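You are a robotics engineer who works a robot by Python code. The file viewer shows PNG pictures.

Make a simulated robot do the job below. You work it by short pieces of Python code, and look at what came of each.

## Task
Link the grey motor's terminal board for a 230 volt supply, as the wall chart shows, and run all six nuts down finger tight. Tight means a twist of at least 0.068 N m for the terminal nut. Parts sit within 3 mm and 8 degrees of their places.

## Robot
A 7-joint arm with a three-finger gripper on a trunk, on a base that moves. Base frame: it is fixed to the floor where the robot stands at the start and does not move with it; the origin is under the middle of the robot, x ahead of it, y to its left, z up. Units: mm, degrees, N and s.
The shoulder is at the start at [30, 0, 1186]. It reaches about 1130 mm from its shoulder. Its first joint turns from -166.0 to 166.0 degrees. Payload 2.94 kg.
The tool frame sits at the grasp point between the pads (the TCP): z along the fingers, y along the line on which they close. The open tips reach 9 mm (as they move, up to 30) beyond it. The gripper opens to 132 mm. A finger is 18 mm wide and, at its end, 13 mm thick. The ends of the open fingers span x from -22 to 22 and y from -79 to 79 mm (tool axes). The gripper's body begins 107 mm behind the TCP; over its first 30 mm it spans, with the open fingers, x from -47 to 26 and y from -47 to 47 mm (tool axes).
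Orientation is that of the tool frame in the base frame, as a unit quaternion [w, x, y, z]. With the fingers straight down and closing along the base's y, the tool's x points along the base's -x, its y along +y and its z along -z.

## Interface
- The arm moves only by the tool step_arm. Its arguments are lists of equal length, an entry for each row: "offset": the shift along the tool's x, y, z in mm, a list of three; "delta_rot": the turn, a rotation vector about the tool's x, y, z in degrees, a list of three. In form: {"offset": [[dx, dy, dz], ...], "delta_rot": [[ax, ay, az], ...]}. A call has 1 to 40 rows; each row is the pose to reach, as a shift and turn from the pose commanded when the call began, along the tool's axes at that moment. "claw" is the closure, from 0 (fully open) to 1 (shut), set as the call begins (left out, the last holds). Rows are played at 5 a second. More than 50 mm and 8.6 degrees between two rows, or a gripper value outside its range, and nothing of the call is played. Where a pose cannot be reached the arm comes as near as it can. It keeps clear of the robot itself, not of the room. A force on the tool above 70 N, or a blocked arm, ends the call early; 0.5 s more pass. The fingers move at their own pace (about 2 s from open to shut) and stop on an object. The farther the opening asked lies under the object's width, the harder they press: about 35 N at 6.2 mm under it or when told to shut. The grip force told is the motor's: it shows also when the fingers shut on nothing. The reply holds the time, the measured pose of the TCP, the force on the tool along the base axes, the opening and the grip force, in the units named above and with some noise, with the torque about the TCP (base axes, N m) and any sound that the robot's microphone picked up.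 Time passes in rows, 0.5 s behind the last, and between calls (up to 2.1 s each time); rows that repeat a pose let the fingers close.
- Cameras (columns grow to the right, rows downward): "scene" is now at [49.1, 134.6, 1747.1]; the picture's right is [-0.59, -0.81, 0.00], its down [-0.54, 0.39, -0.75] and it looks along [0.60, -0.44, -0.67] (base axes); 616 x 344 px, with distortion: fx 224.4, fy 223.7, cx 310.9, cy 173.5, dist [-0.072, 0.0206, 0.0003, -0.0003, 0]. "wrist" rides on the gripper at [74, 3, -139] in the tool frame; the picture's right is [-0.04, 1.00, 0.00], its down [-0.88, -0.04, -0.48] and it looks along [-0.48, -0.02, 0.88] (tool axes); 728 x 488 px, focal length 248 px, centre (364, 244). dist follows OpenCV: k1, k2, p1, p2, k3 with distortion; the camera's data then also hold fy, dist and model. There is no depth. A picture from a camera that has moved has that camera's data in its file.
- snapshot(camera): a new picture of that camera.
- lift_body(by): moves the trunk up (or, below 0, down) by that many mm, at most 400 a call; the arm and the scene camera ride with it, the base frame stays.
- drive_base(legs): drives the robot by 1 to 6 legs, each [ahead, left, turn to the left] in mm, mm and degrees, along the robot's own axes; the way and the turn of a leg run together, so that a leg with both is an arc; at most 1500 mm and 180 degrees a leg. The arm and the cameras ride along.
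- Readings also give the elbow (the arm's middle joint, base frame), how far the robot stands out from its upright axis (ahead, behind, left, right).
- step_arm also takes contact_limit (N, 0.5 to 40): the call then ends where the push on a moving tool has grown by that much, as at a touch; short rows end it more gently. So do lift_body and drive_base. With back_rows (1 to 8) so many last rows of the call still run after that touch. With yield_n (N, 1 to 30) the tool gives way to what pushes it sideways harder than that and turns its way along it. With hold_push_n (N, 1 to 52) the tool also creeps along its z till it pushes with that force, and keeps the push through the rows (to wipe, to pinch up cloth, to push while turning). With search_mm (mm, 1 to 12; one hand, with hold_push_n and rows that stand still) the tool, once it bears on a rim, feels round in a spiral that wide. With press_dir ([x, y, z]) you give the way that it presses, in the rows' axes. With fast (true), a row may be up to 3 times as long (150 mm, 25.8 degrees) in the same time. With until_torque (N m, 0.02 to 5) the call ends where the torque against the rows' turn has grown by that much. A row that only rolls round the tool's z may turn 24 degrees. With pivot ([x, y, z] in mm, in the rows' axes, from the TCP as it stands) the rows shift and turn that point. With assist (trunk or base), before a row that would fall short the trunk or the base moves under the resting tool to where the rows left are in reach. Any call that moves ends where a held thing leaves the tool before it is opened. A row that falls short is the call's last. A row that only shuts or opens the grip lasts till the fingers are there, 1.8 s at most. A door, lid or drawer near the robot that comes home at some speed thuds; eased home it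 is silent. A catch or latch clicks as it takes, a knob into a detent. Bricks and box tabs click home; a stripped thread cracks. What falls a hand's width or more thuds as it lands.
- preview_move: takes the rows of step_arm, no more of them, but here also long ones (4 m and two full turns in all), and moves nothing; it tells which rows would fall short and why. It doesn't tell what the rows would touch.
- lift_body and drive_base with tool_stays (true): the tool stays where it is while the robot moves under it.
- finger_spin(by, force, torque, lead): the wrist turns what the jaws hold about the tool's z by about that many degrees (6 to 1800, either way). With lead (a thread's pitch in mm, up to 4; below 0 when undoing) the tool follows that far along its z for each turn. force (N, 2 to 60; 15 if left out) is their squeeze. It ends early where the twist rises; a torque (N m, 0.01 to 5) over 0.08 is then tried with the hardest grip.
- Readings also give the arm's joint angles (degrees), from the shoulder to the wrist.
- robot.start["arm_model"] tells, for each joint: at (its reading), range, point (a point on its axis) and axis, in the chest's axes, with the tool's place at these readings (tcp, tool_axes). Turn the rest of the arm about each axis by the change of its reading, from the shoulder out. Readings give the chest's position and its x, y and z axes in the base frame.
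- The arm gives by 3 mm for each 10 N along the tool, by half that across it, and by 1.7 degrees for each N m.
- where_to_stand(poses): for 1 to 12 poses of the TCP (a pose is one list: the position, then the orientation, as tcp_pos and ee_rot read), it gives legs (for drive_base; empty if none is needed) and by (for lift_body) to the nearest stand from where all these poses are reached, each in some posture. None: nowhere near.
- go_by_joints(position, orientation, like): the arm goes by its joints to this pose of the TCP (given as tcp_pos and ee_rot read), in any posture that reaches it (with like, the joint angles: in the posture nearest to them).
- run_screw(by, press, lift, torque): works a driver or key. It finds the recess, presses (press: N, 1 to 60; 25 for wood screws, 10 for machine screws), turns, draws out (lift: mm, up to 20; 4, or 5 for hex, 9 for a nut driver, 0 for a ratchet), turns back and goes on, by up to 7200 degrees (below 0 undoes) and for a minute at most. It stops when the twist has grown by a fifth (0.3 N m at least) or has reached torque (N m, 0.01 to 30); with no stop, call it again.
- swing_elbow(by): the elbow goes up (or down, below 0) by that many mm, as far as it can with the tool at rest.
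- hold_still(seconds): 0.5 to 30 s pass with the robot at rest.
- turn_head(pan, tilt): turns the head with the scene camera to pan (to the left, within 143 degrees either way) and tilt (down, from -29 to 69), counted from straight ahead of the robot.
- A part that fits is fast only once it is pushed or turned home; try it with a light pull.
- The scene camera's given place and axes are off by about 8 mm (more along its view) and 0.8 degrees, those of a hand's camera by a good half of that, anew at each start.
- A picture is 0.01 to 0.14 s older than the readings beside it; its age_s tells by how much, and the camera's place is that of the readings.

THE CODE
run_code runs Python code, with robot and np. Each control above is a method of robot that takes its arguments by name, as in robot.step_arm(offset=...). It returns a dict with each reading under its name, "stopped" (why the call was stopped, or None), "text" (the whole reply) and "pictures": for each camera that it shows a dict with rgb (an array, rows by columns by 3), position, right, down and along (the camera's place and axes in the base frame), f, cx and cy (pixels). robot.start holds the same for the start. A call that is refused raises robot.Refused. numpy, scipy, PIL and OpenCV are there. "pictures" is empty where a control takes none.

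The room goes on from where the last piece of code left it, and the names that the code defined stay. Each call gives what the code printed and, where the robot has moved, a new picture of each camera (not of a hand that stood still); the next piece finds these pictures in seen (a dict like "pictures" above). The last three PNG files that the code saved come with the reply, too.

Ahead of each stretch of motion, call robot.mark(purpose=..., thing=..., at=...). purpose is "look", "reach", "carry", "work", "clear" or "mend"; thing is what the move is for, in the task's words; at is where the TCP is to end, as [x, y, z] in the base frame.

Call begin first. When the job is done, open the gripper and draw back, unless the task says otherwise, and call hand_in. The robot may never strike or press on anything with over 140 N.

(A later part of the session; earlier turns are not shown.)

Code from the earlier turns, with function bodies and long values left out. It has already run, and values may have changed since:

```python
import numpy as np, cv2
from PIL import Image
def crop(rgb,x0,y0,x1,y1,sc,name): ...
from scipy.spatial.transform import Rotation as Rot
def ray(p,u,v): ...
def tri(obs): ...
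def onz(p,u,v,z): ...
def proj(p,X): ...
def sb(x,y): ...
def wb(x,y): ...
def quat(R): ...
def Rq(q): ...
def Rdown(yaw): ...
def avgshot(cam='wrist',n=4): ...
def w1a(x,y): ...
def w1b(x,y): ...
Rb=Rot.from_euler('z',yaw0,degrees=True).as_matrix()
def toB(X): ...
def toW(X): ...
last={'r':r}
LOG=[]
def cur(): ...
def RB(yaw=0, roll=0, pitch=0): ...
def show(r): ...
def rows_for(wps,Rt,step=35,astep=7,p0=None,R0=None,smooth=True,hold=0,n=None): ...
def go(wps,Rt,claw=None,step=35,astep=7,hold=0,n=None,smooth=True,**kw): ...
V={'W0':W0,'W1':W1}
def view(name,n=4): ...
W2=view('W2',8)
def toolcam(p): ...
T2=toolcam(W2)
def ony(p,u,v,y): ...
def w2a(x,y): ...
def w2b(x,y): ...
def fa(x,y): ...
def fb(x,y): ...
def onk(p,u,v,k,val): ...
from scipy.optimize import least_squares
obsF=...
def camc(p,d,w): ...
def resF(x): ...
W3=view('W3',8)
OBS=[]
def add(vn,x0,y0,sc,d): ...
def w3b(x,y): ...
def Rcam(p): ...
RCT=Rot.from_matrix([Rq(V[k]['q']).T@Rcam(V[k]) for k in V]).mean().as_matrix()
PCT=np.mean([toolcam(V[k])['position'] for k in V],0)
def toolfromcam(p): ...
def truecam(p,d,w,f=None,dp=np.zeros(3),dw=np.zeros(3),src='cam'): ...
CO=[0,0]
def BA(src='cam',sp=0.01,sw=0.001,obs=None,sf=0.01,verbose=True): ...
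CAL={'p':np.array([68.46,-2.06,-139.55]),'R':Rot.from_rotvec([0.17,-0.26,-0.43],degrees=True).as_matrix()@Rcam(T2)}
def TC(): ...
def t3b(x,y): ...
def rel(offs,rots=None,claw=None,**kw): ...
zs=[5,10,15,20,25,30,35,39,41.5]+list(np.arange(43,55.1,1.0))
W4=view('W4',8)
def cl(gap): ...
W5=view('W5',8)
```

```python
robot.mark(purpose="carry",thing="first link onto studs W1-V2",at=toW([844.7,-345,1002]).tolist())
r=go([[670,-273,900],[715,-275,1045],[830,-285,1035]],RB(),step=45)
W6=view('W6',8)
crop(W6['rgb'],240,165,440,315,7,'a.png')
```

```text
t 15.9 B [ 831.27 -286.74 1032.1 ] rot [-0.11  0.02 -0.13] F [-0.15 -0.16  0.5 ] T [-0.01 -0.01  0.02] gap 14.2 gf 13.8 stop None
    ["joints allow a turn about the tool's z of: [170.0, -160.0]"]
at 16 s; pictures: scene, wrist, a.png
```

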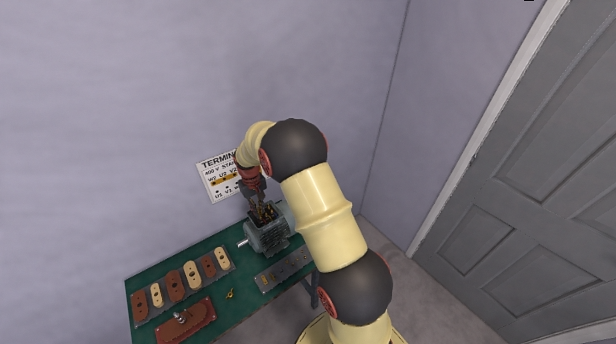

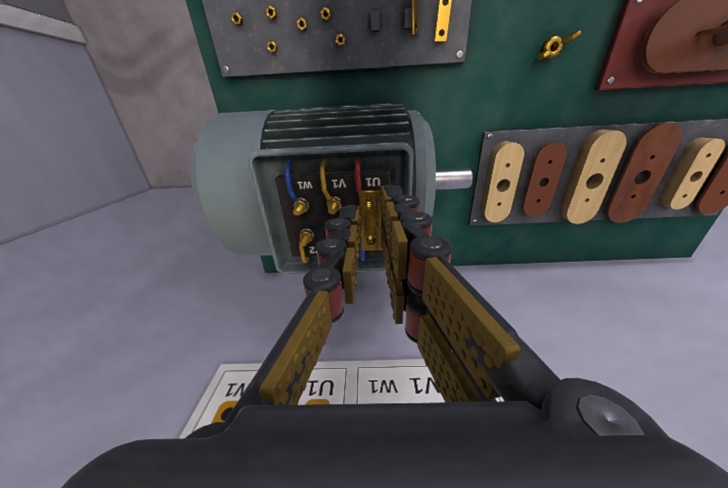

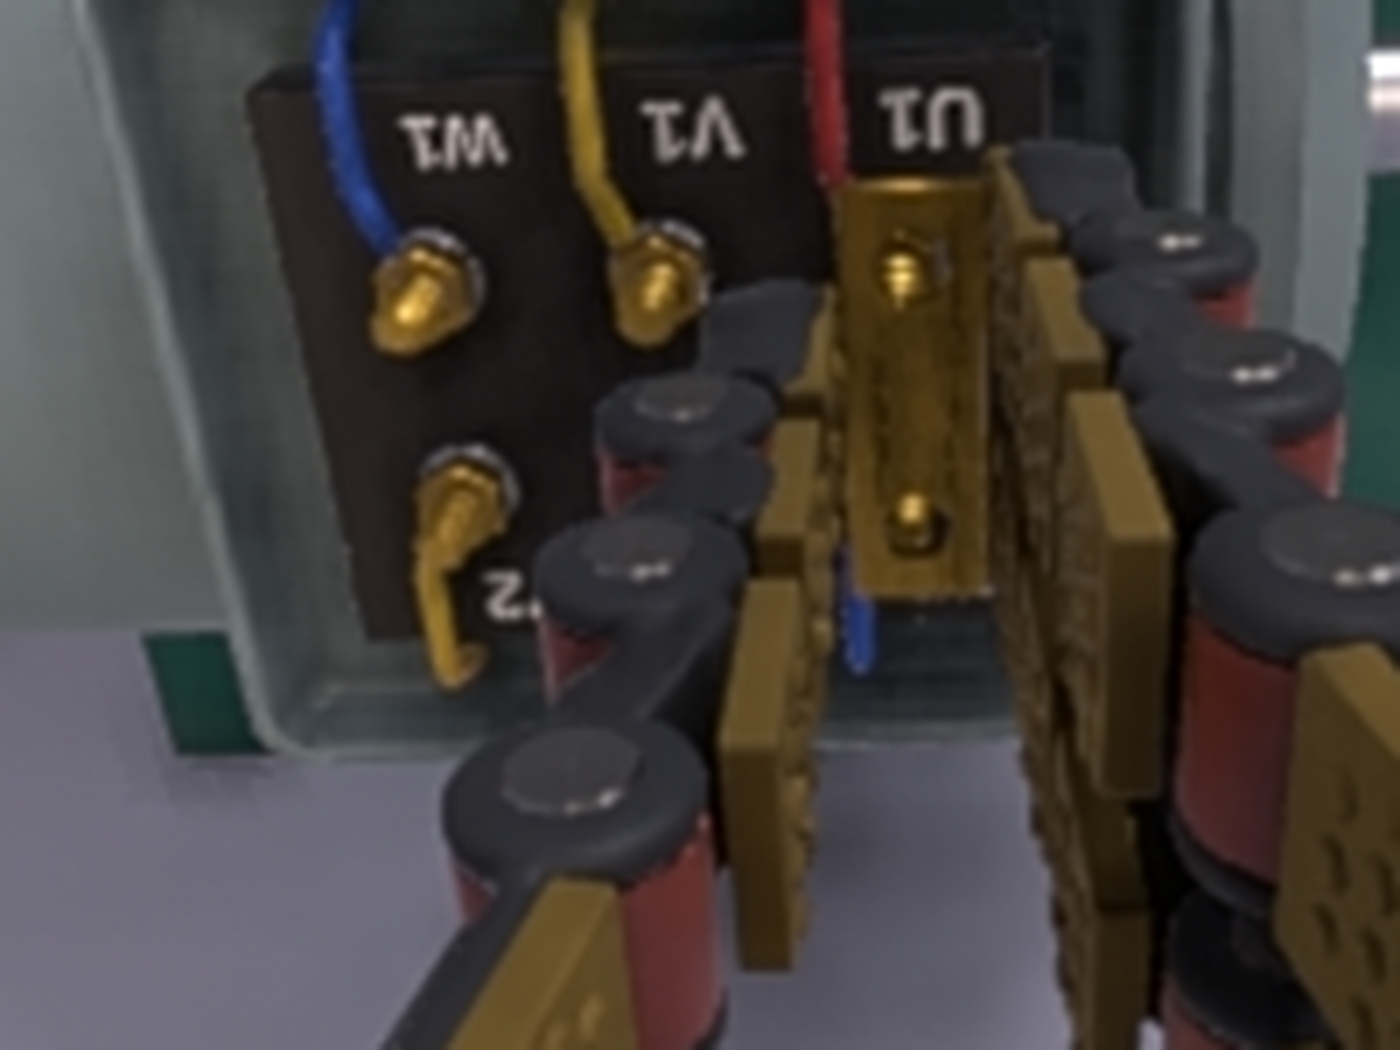

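```python
def zoom(p,x0,y0,x1,y1,sc,name,pts=None,circ=None,gamma=1.0,lines=None):
    a=p['rgb'][y0:y1,x0:x1].astype(np.float32)/255
    a=(np.clip(cv2.resize(a,None,fx=sc,fy=sc,interpolation=cv2.INTER_CUBIC),0,1)**gamma*255).astype(np.uint8).copy()
    f=lambda q:(int(round(((q[0]+.5-x0)*sc-.5)*16)),int(round(((q[1]+.5-y0)*sc-.5)*16)))
    for q in (pts if pts is not None else []): cv2.circle(a,f(q),40,(0,255,0),-1,cv2.LINE_AA,4)
    for L in (lines or []):
        cv2.polylines(a,[np.array([f(q) for q in L],np.int32)],True,(0,255,255),1,cv2.LINE_AA,4)
    Image.fromarray(a).save(name)
zoom(W6,270,165,400,265,12,'a.png',gamma=.7)
zoom(W2,350,335,450,395,15,'b.png',gamma=.7)
zoom(W6,350,0,470,60,12,'c.png',gamma=.8)
```

```text
at 16 s; pictures: a.png, b.png, c.png
```

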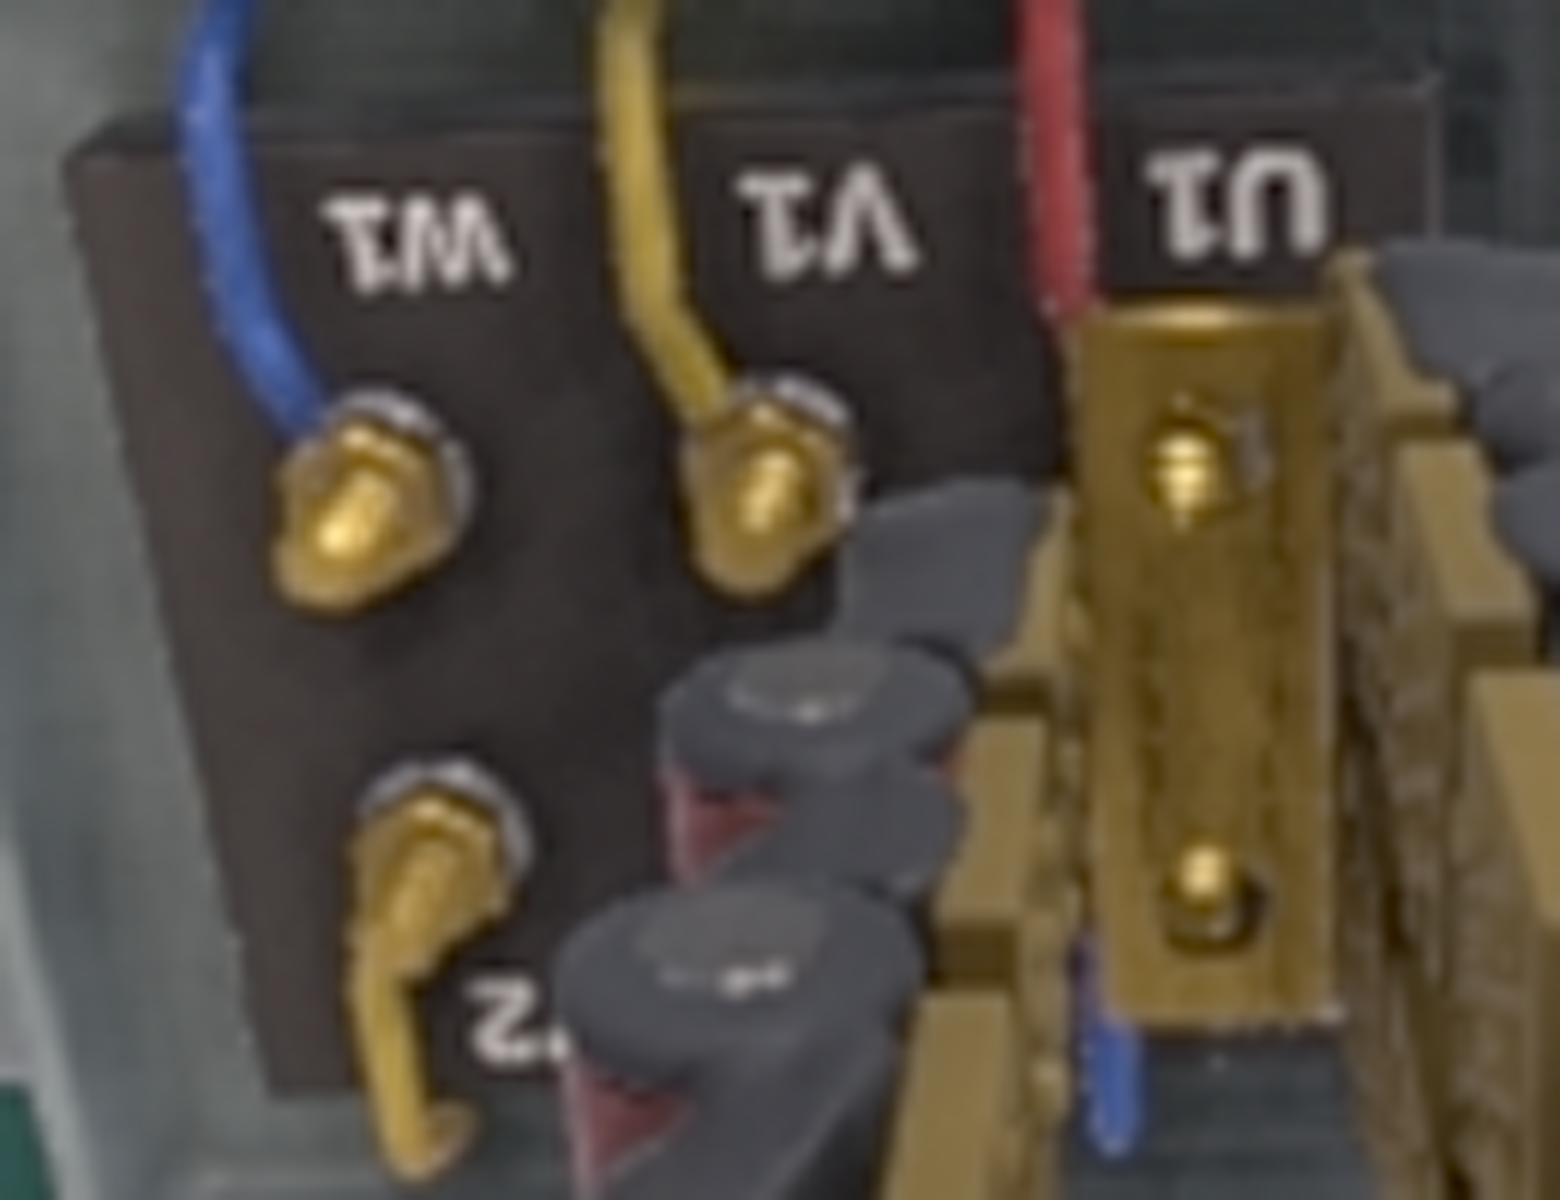

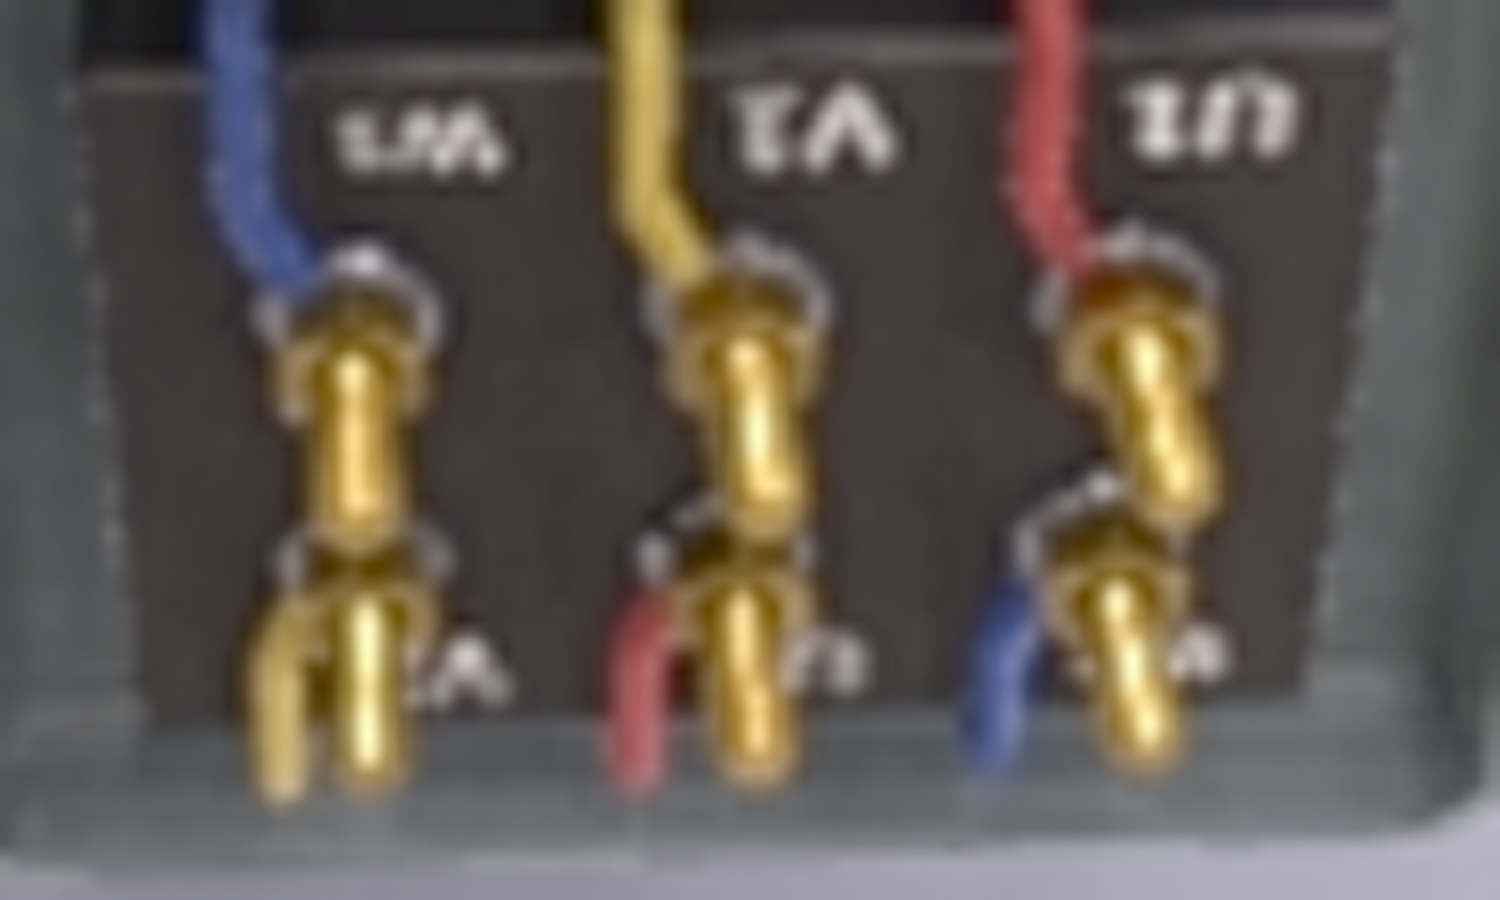

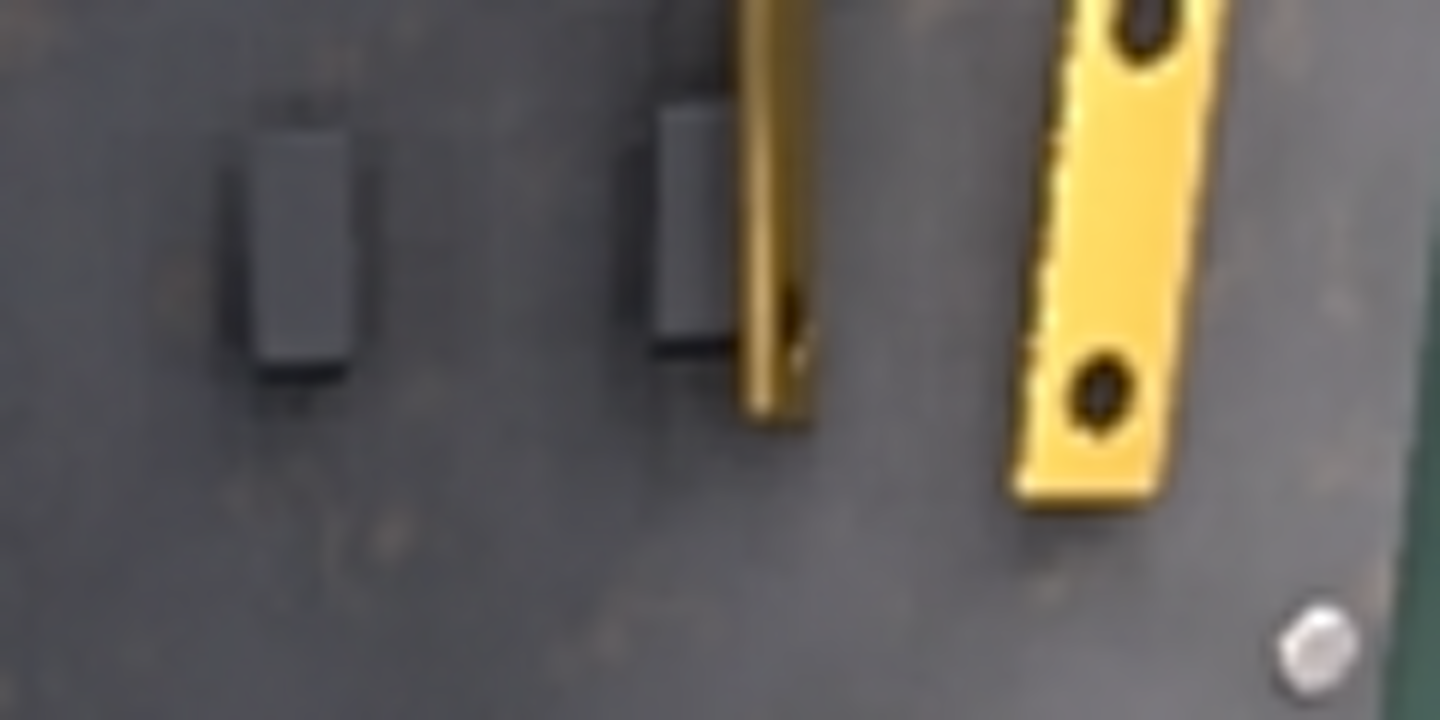

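```python
OBS=[o for o in OBS if not(o[0]=='W2' and o[1] in('W1','V1','U1','V2','U2','W2'))]
add('W2',350,335,15,{'W1':(357,515),'V1':(765,500),'U1':(1178,495),'V2':(368,765),'U2':(757,757),'W2':(1147,745),'sW1':(352,378),'sV1':(745,365),'sU1':(1140,350),'sV2':(358,618),'sU2':(738,608),'sW2':(1115,595),'lW':(422,143),'lV':(813,128),'lU':(1210,115),'cfr':(78,80),'cfl':(1395,33),'cbr':(147,732),'cbl':(1305,692)})
add('W6',270,165,12,{'W1':(327,560),'V1':(745,548),'V2':(400,935),'sW1':(355,497),'sV1':(765,480),'sV2':(425,865),'lW':(420,245),'lV':(828,222),'lU':(1238,200),'cfr':(65,165),'cfl':(1437,92),'cbr':(268,1095)})
add('W1',425,245,10,{'lW':(432,395),'lV':(603,388),'cfr':(285,362)})
add('W6',350,0,12,{'sbl':(1318,650),'L3b':(1102,396)})
add('W4',100,185,7,{'n1':(163,243),'n2':(585,188),'n3':(648,481),'n4':(986,290),'n5':(1272,203)})
add('W4',300,165,8,{'L1f':(557,319),'L1b':(569,625)})
add('W5',300,165,8,{'n6':(88,615)})
zoom(W4,470,130,570,280,8,'a.png');zoom(W5,470,130,570,280,8,'b.png');zoom(W6,210,0,370,90,9,'c.png')
```

```text
at 16 s; pictures: a.png, b.png, c.png
```

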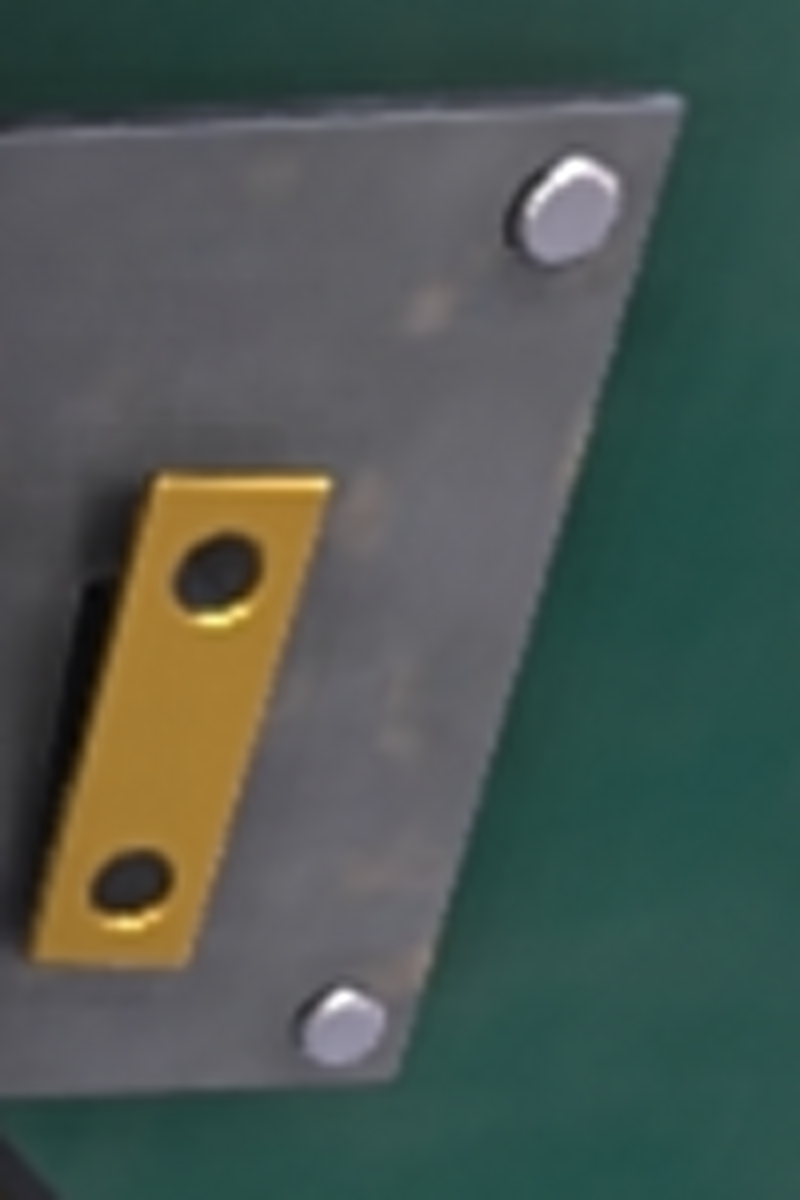

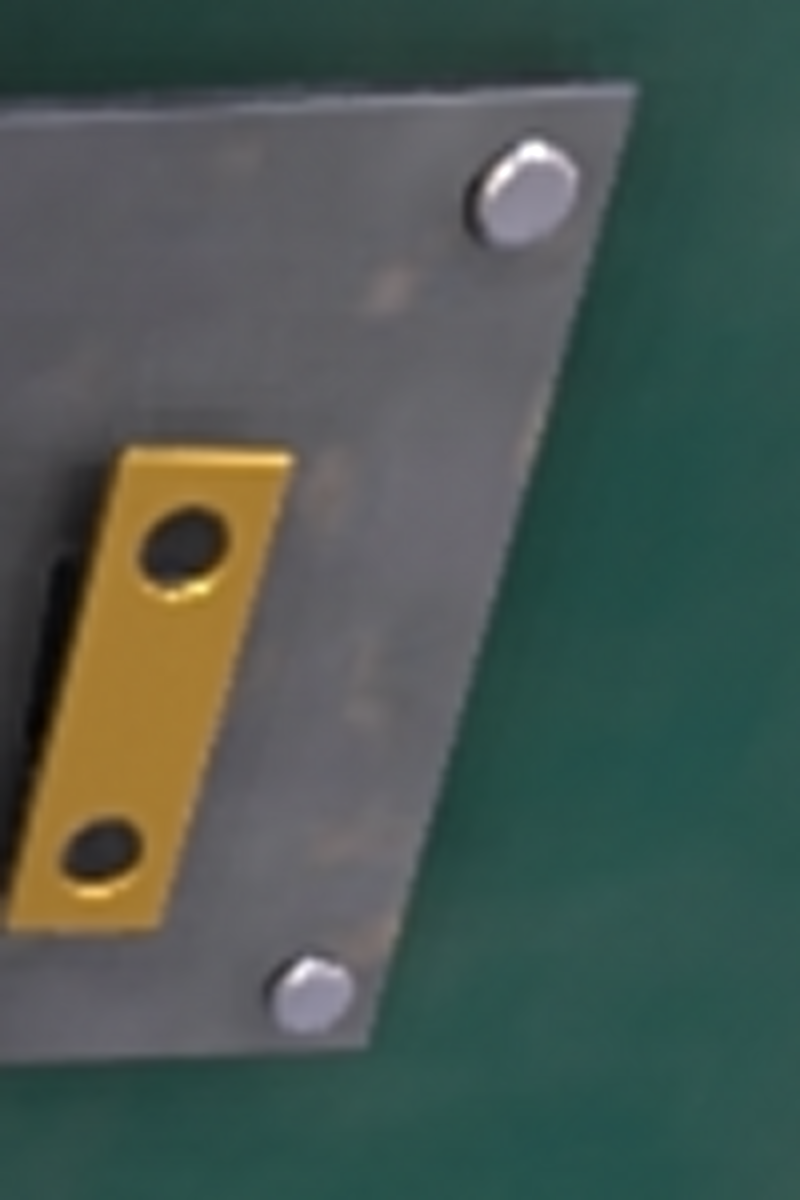

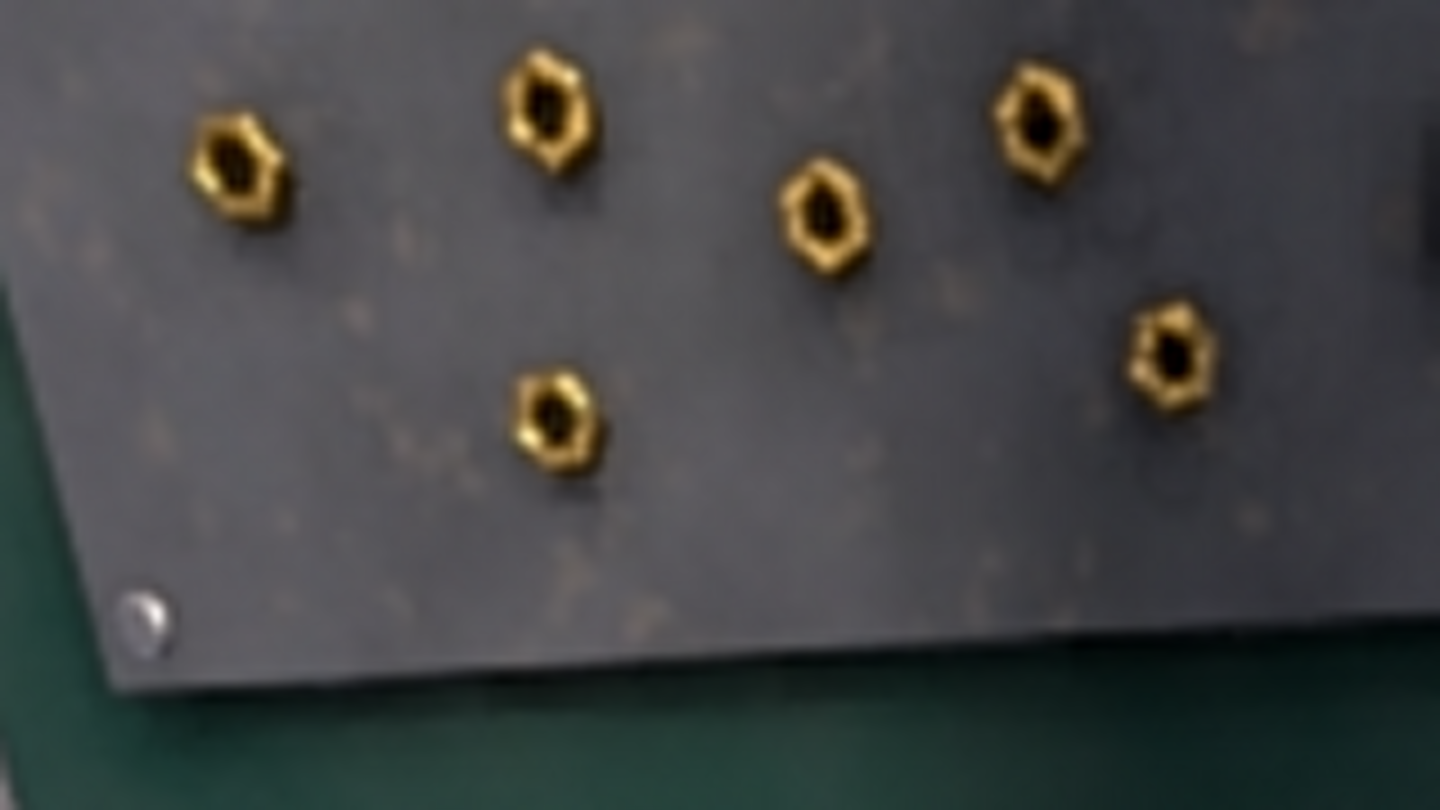

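```python
add('W4',470,130,8,{'sfl':(569,212),'sbl':(344,1027),'tfl':(686,100),'tbl':(398,1079),'L3f':(219,579),'L3b':(132,887)})
add('W5',470,130,8,{'sfl':(526,194),'sbl':(313,995),'tfl':(638,88),'tbl':(368,1046),'L3f':(185,553),'L3b':(102,856)})
add('W6',210,0,9,{'n1':(235,165),'n2':(547,108),'n3':(555,419),'n4':(824,214),'n5':(1040,122),'n6':(1173,354),'sbr':(143,622),'tbr':(110,692)})
GRID={'W1':(-1,-1),'V1':(-1,0),'U1':(-1,1),'V2':(1,-1),'U2':(1,0),'W2':(1,1)}
def prior_pose(p):
    t1,R1=toolfromcam(p);t2,R2=p['tcp'],Rq(p['q'])
    R=Rot.from_matrix([R1,R2]).mean().as_matrix();t1=p['position']-R@PCT
    return toB((t1+t2)/2),Rb.T@R
def camB(t,R,cp=None,cR=None,f=None):
    cp=CAL['p'] if cp is None else cp;cR=CAL['R'] if cR is None else cR;Rc=R@cR
    return {'position':t+R@cp,'right':Rc[:,0],'down':Rc[:,1],'along':Rc[:,2],'f':f or CAL.get('f',247.5),'cx':364.+CO[0],'cy':244.+CO[1]}
def rv(w): return Rot.from_rotvec(w,degrees=True).as_matrix()
def boardpt(n,b):
    cx,cy,yaw,zb,zs,zt,pitch,hx,hy=b;c,s_=np.cos(np.radians(yaw)),np.sin(np.radians(yaw))
    if n in GRID: a,bb=GRID[n];x,y,z=a*pitch/2,bb*pitch,zt
    elif n[0]=='s' and n[1:] in GRID: a,bb=GRID[n[1:]];x,y,z=a*pitch/2,bb*pitch,zs
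    elif n in('cfr','cfl','cbr','cbl'): x,y,z=(-hx if n[1]=='f' else hx),(-hy if n[2]=='r' else hy),zb
    else: return None
    return np.array([cx+c*x-s_*y,cy+s_*x+c*y,z])
b0=np.array([845,-317,0,970,977,989,28,36,47.])
POSE={};MAP={}
def GBA(sw=0.07,extra=None,verbose=True):
    global b0
    vs=sorted({o[0] for o in OBS});pri={v:prior_pose(V[v]) for v in vs}
    names=sorted({o[1] for o in OBS if boardpt(o[1],b0) is None})
    X0=np.array([MAP[n] if n in MAP else tri([(camB(*pri[o[0]]),o[2],o[3]) for o in OBS if o[1]==n])[0] for n in names])
    byv={v:[o for o in OBS if o[0]==v] for v in vs};nv=len(vs)
    groups=[['n1','n2','n3','n4','n5','n6'],['sfr','sbr','sfl','sbl'],['tfr','tbr','tfl','tbl'],['L1f','L1b','L3f','L3b']]
    def res(x,parts=False):
        d=x[:3];w=x[3:6];f=x[6];b=x[7:16];fg=x[16:23];dv=x[23:23+6*nv].reshape(-1,6);X=dict(zip(names,x[23+6*nv:].reshape(-1,3)))
        cp=PCT+d;cR=rv(w)@RCT;out=[];pp={}
        for i,v in enumerate(vs):
            t,R=pri[v];c=camB(t+dv[i,:3],rv(dv[i,3:])@R,cp,cR,f)
            P_=np.array([X[o[1]] if o[1] in X else boardpt(o[1],b) for o in byv[v]])
            e=(proj(c,P_)-np.array([o[2:4] for o in byv[v]]));pp[v]=e;out.append(e.ravel()/0.3)
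        c=camB(np.zeros(3),np.eye(3),cp,cR,f);zt,zb,yt,yb,xo,xi,xt=fg
        for (p,u,v),xs,sy,tb in obsF:
            xx={'xo':xo,'xi':xi,'xt':xt}[xs.lstrip('-')]*(-1 if xs[0]=='-' else 1)
            out.append((proj(c,[xx,sy*(yt if tb=='t' else yb),zt if tb=='t' else zb])-[u,v])/0.6)
        out.append(np.r_[d/4,w/0.4,(f-247.5)/0.5,(yt-26.15)/1,(xo-22)/.5,(xt-9)/.5,(xo-xi-2*xt)/.1,(dv[:,:3]/.45).ravel(),(dv[:,3:]/sw).ravel()])
        for g in groups:
            z=np.array([X[n][2] for n in g]);out.append((z-z.mean())/0.1)
        out.append(np.array([(X[n][2]-b[3])/0.1 for n in names if n[0]=='l']))
        if extra: out.append(extra(c,X,b))
        if parts: return pp
        return np.concatenate(out)
    o=least_squares(res,np.r_[CAL['p']-PCT,0,0,0,247.5,b0,24,0,27,28,22,4,9,np.zeros(6*nv),X0.ravel()],x_scale='jac',loss='soft_l1',f_scale=2)
    x=o.x;sd=np.sqrt(np.diag(np.linalg.pinv(o.jac.T@o.jac)))
    CAL['p']=PCT+x[:3];CAL['R']=rv(x[3:6])@RCT;CAL['f']=x[6];b0=x[7:16].copy();dv=x[23:23+6*nv].reshape(-1,6)
    for i,v in enumerate(vs): POSE[v]=(pri[v][0]+dv[i,:3],rv(dv[i,3:])@pri[v][1])
    MAP.update(dict(zip(names,x[23+6*nv:].reshape(-1,3))))
    print('cost',o.cost,'cam p',CAL['p'],sd[:3],'w',x[3:6],sd[3:6],'f',x[6]);print('board',b0,sd[7:16]);print('fingers',x[16:23])
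    pp=res(x,True)
    if verbose:
        for i,v in enumerate(vs): print(v,POSE[v][0],dv[i],'rms',pp[v].std().round(2),[(byv[v][j][1],pp[v][j].round(1).tolist()) for j in range(len(pp[v])) if abs(pp[v][j]).max()>.8])
        for n in names: print(n,MAP[n])
def TC(): return camB(np.zeros(3),np.eye(3))
GBA()
```

```text
cost 60.03027664185058 cam p [  67.61   -2.02 -139.71] [1.35 0.3  4.  ] w [ 0.08 -0.06 -0.44] [0.07 0.09 0.13] f 247.608664293245
board [ 845.41 -316.62    0.72  971.16  977.83  988.9    27.98   36.73   45.91] [1.41 0.43 0.17 4.05 4.05 4.04 0.11 0.19 0.17]
fingers [24.52 -0.02 26.97 28.42 22.03  4.26  8.89]
W1 [ 629.72 -497.7  1154.93] [ 0.02  0.35 -0.09  0.01 -0.01 -0.03] rms 0.19 []
W2 [ 664.54 -343.69 1011.94] [ 0.93  0.13  0.24 -0.01 -0.02 -0.  ] rms 0.18 []
W3 [ 672.21 -273.77  849.31] [-0.54  0.11 -0.33  0.01  0.02  0.01] rms 0.17 []
W4 [ 670.39 -272.92  798.89] [-0.1  -0.37 -0.06 -0.03  0.    0.05] rms 0.11 []
W5 [ 670.47 -272.56  804.54] [ 0.01  0.06 -0.22 -0.01 -0.01  0.01] rms 0.07 []
W6 [ 831.46 -286.86 1031.95] [-0.11 -0.3   0.49  0.02  0.03 -0.03] rms 0.26 []
L1b [ 684.25 -273.34  786.57]
L1f [ 656.36 -273.7   786.57]
L3b [ 685.28 -193.48  786.58]
L3f [ 657.45 -192.03  786.57]
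lU [ 814.94 -283.96  971.17]
lV [ 815.42 -311.74  971.17]
lW [ 815.94 -339.48  971.18]
n1 [ 661.62 -439.45  784.35]
n2 [ 657.71 -396.87  784.33]
n3 [ 689.72 -402.63  784.32]
n4 [ 669.6  -361.99  784.32]
n5 [ 661.49 -332.2   784.33]
n6 [ 685.96 -316.89  784.32]
sbl [ 705.46 -166.1   778.3 ]
sbr [ 709.01 -469.25  778.29]
sfl [ 631.5  -167.01  778.3 ]
sfr [ 635.49 -470.34  778.29]
tbl [ 713.52 -157.22  775.48]
tbr [ 717.76 -477.81  775.49]
tfl [ 624.27 -158.67  775.49]
tfr [ 628.33 -478.63  775.48]
at 16 s; pictures: none, as the robot has not moved
```

```python
def circle3(c,r,ax=np.array([0,0,1.]),n=36):
    e1=np.cross(ax,[0,1,0.]);e1/=np.linalg.norm(e1);e2=np.cross(ax,e1);a=np.linspace(0,2*np.pi,n,endpoint=False)
    return np.array(c)+r*(np.outer(np.cos(a),e1)+np.outer(np.sin(a),e2))
def link_lines(cam,c,yaw,z,L=44,Wd=14,hd=7):
    R=rv([0,0,yaw]);c=np.array([c[0],c[1],z])
    rect=np.array([[L/2,Wd/2,0],[L/2,-Wd/2,0],[-L/2,-Wd/2,0],[-L/2,Wd/2,0]])@R.T+c
    return [proj(cam,rect)]+[proj(cam,circle3(c+R@[sx*14,0,0],hd/2)) for sx in(1,-1)]
t5=lambda x,y:(TC(),300+x/8-.5,165+y/8-.5)
hf=onk(*t5(561,303),2,18);hb=onk(*t5(569,606),2,18);print(hf,hb,np.linalg.norm(hf-hb))
print([onk(*t5(*c),2,18) for c in[(474,218),(650,210),(649,682),(496,686)]])
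lc=(hf+hb)/2;ly=np.degrees(np.arctan2(*(hf-hb)[[1,0]]));print(lc,ly)
zoom(W5,350,180,395,260,14,'a.png',lines=link_lines(TC(),lc,ly,18),gamma=.7)
zoom(W6,350,180,395,260,14,'b.png',lines=link_lines(TC(),lc,ly,18),gamma=.7)
c6=camB(*POSE['W6'])
zoom(W6,270,165,400,265,10,'c.png',lines=[proj(c6,circle3(boardpt(n,b0),3)) for n in GRID]+[proj(c6,circle3(boardpt('s'+n,b0),5.4)) for n in GRID],gamma=.7)
```

```text
[13.41 -0.36 18.  ] [-14.99  -0.36  18.  ] 28.397318071710437
[array([20.86, -7.25, 18.  ]), array([21.01,  7.05, 18.  ]), array([-23.11,   6.8 ,  18.  ]), array([-23.04,  -7.25,  18.  ])]
[-0.79 -0.36 18.  ] -0.011097811584524303
at 16 s; pictures: a.png, b.png, c.png
```

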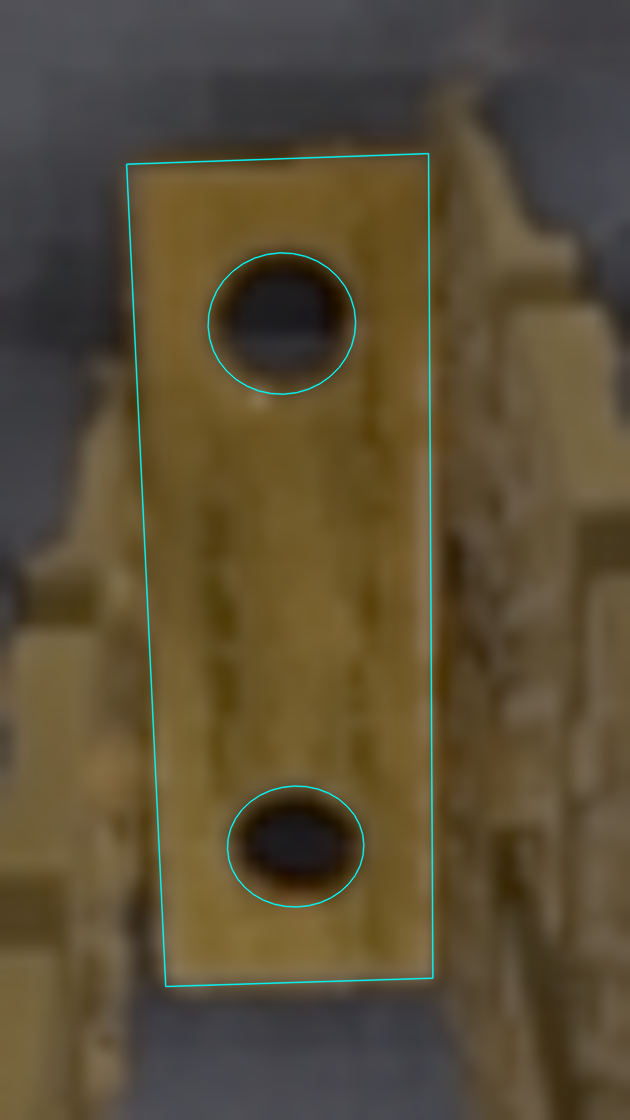

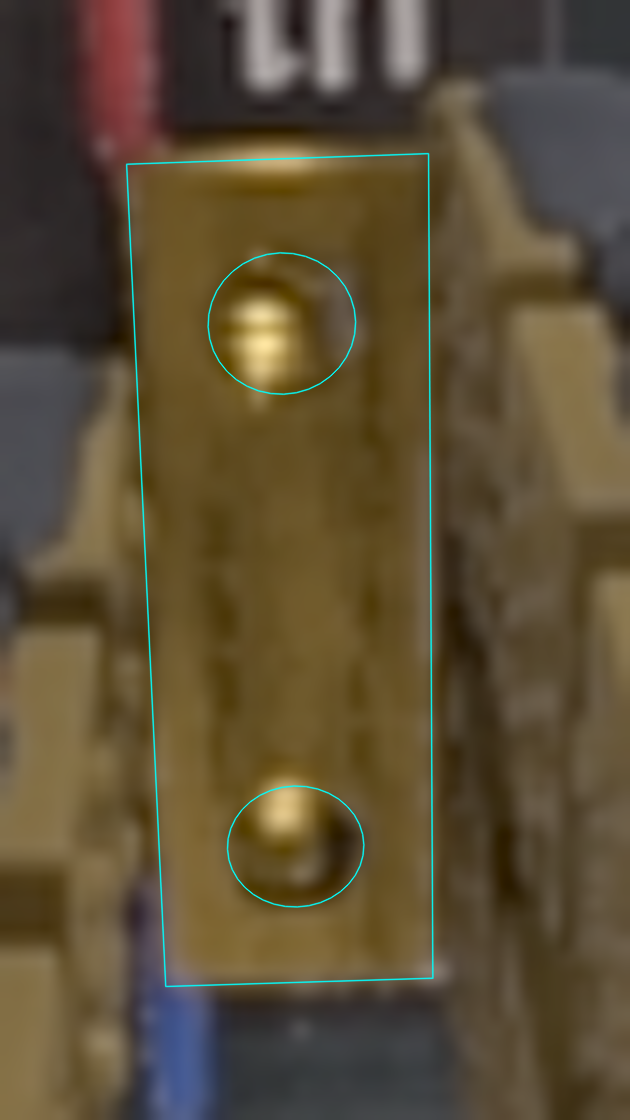

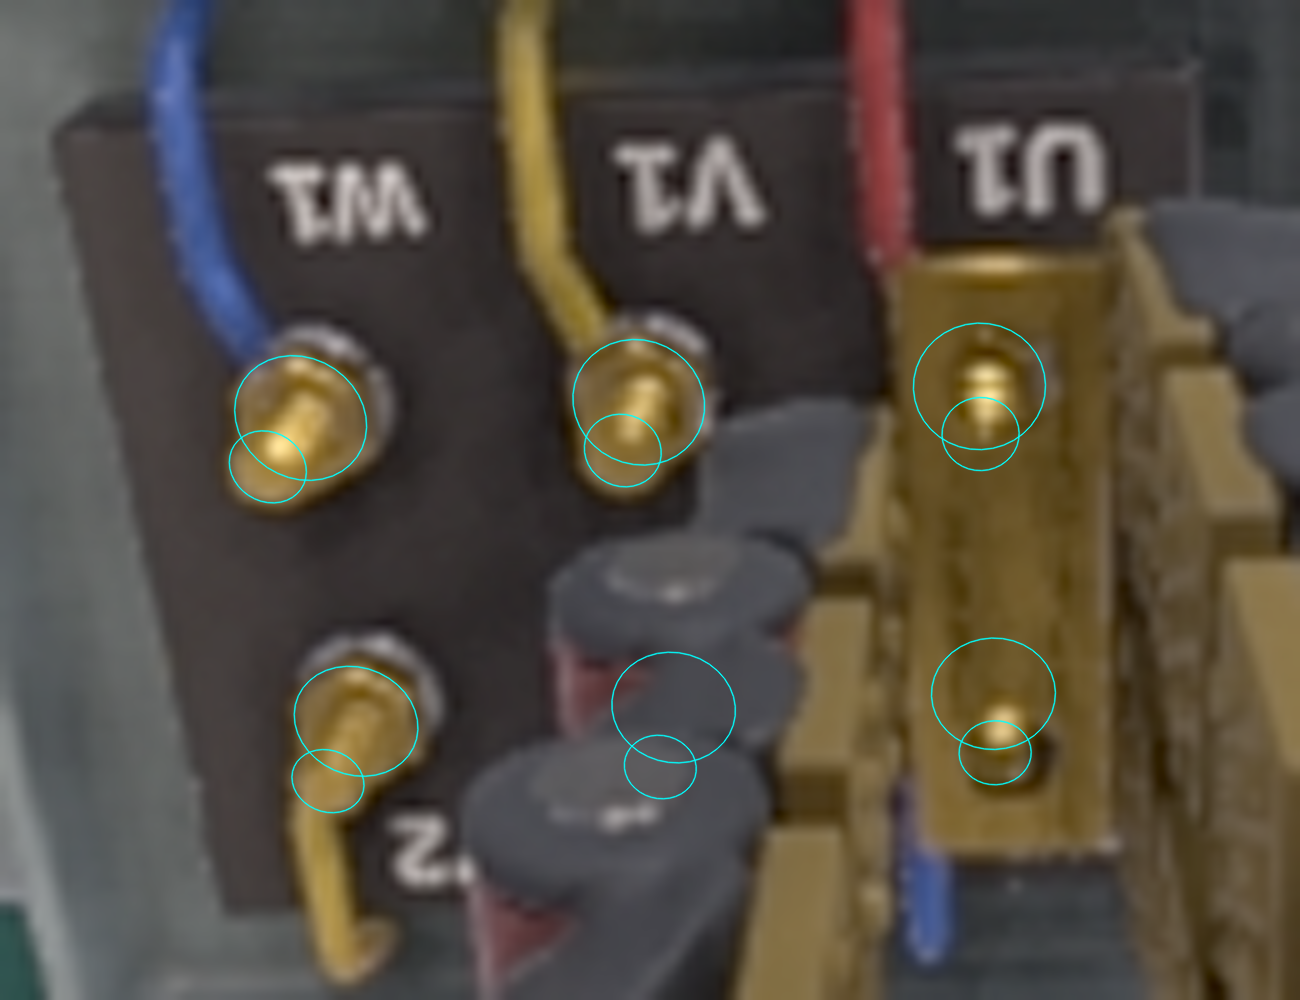

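```python
def rectify(p,cam,X,h,res=0.2):
    gx=np.arange(-h[0],h[0]+1e-6,res);gy=np.arange(-h[1],h[1]+1e-6,res)
    G=np.stack(np.meshgrid(gx,gy,indexing='ij'),-1);P_=np.concatenate([G+X[:2],np.full(G.shape[:2]+(1,),X[2])],-1)
    uv=proj(cam,P_).astype(np.float32)
    return cv2.remap(p['rgb'].astype(np.float32),uv[...,0],uv[...,1],cv2.INTER_CUBIC)
REF={'lW':('W6',(4.5,8)),'lV':('W6',(4.5,7.5)),'lU':('W6',(4.5,7.5)),'sbl':('W4',(6,6)),'sbr':('W3',(6,6)),'sfl':('W4',(6,6)),'sfr':('W3',(6,6))}
def match(p,cam,n,srch=3.0,res=0.2):
    rn,h=REF[n];X=MAP[n]
    if not(8<proj(cam,X)[0]<720 and 8<proj(cam,X)[1]<400): return None,0
    T=rectify(V[rn],camB(*POSE[rn]),X,h,res).mean(2);I=rectify(p,cam,X,(h[0]+srch,h[1]+srch),res).mean(2)
    m=cv2.matchTemplate(I,T,cv2.TM_CCOEFF_NORMED);i,j=np.unravel_index(m.argmax(),m.shape)
    if not(0<i<m.shape[0]-1 and 0<j<m.shape[1]-1): return None,0
    di=.5*(m[i-1,j]-m[i+1,j])/(m[i-1,j]-2*m[i,j]+m[i+1,j]);dj=.5*(m[i,j-1]-m[i,j+1])/(m[i,j-1]-2*m[i,j]+m[i,j+1])
    sh=np.array([(i+di)*res-srch,(j+dj)*res-srch,0])
    return proj(cam,X+sh),float(m[i,j])
def locate(vn,names=None,thr=0.85,keep=True,sw=0.05,quiet=False):
    p=V[vn];t,R=prior_pose(p);cam=camB(t,R);ob=[]
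    for n in (names or REF):
        uv,sc=match(p,cam,n)
        if uv is not None and sc>thr: ob.append((n,uv,sc))
    def res(x):
        c=camB(t+x[:3],rv(x[3:])@R)
        return np.r_[np.concatenate([(proj(c,MAP[n])-uv)/(0.15 if n[0]=='l' else .3) for n,uv,sc in ob]+[np.zeros(0)]),x[:3]/.45,x[3:]/sw]
    o=least_squares(res,np.zeros(6),loss='soft_l1',f_scale=2);POSE[vn]=(t+o.x[:3],rv(o.x[3:])@R)
    if keep:
        OBS[:]=[q for q in OBS if not(q[0]==vn and q[1] in [n for n,_,_ in ob])]
        for n,uv,sc in ob: OBS.append((vn,n,uv[0],uv[1]))
    e=Rot.from_matrix(POSE[vn][1]@np.diag([-1.,1,-1])).as_rotvec(degrees=True)
    if not quiet: print(vn,'pose',POSE[vn][0],'rot',e,'corr',o.x[:3],'used',[(n,round(sc,2)) for n,_,sc in ob],'cost',round(o.cost,1))
    return POSE[vn]
def goE(vn,wps,Rt,claw=None,step=35,astep=7,hold=0,n=None,smooth=True,**kw):
    # move from the pose estimated in view vn
    if np.ndim(wps)==1: wps=[wps]
    t,R=POSE[vn];off,rot=rows_for(wps,Rt,step,astep,p0=toW(t),R0=Rb@R,hold=hold,n=n,smooth=smooth)
    if claw is not None: kw['claw']=claw
    r=robot.step_arm(offset=off,delta_rot=rot,**kw);last['r']=r;LOG.append(r);show(r);return r
r=goE('W6',[[844.75,-344.35,1028],[844.75,-344.35,1013]],RB(0.72),step=20,hold=1)
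W7=view('W7',8);locate('W7')
def board_lines(c): return [proj(c,circle3(boardpt(n,b0),3)) for n in GRID]
zoom(W7,320,150,470,280,9,'a.png',lines=board_lines(camB(*POSE['W7'])),gamma=.7)
zoom(W7,350,180,395,260,14,'b.png',gamma=.7)
```

```text
t 18.2 B [ 843.6  -343.12 1014.7 ] rot [ 0.34 -0.05  0.91] F [ 0.41 -0.01 -0.9 ] T [-0.02 -0.02  0.01] gap 14.2 gf 14.3 stop None
    ["joints allow a turn about the tool's z of: [180.0, -160.0]"]
W7 pose [ 842.87 -343.24 1014.14] rot [0.34 0.01 0.92] corr [-0.03 -0.4  -0.55] used [('lW', 0.97), ('lV', 0.97), ('lU', 0.96), ('sbl', 0.85)] cost 2.1
at 18 s; pictures: scene, wrist, a.png, b.png
```

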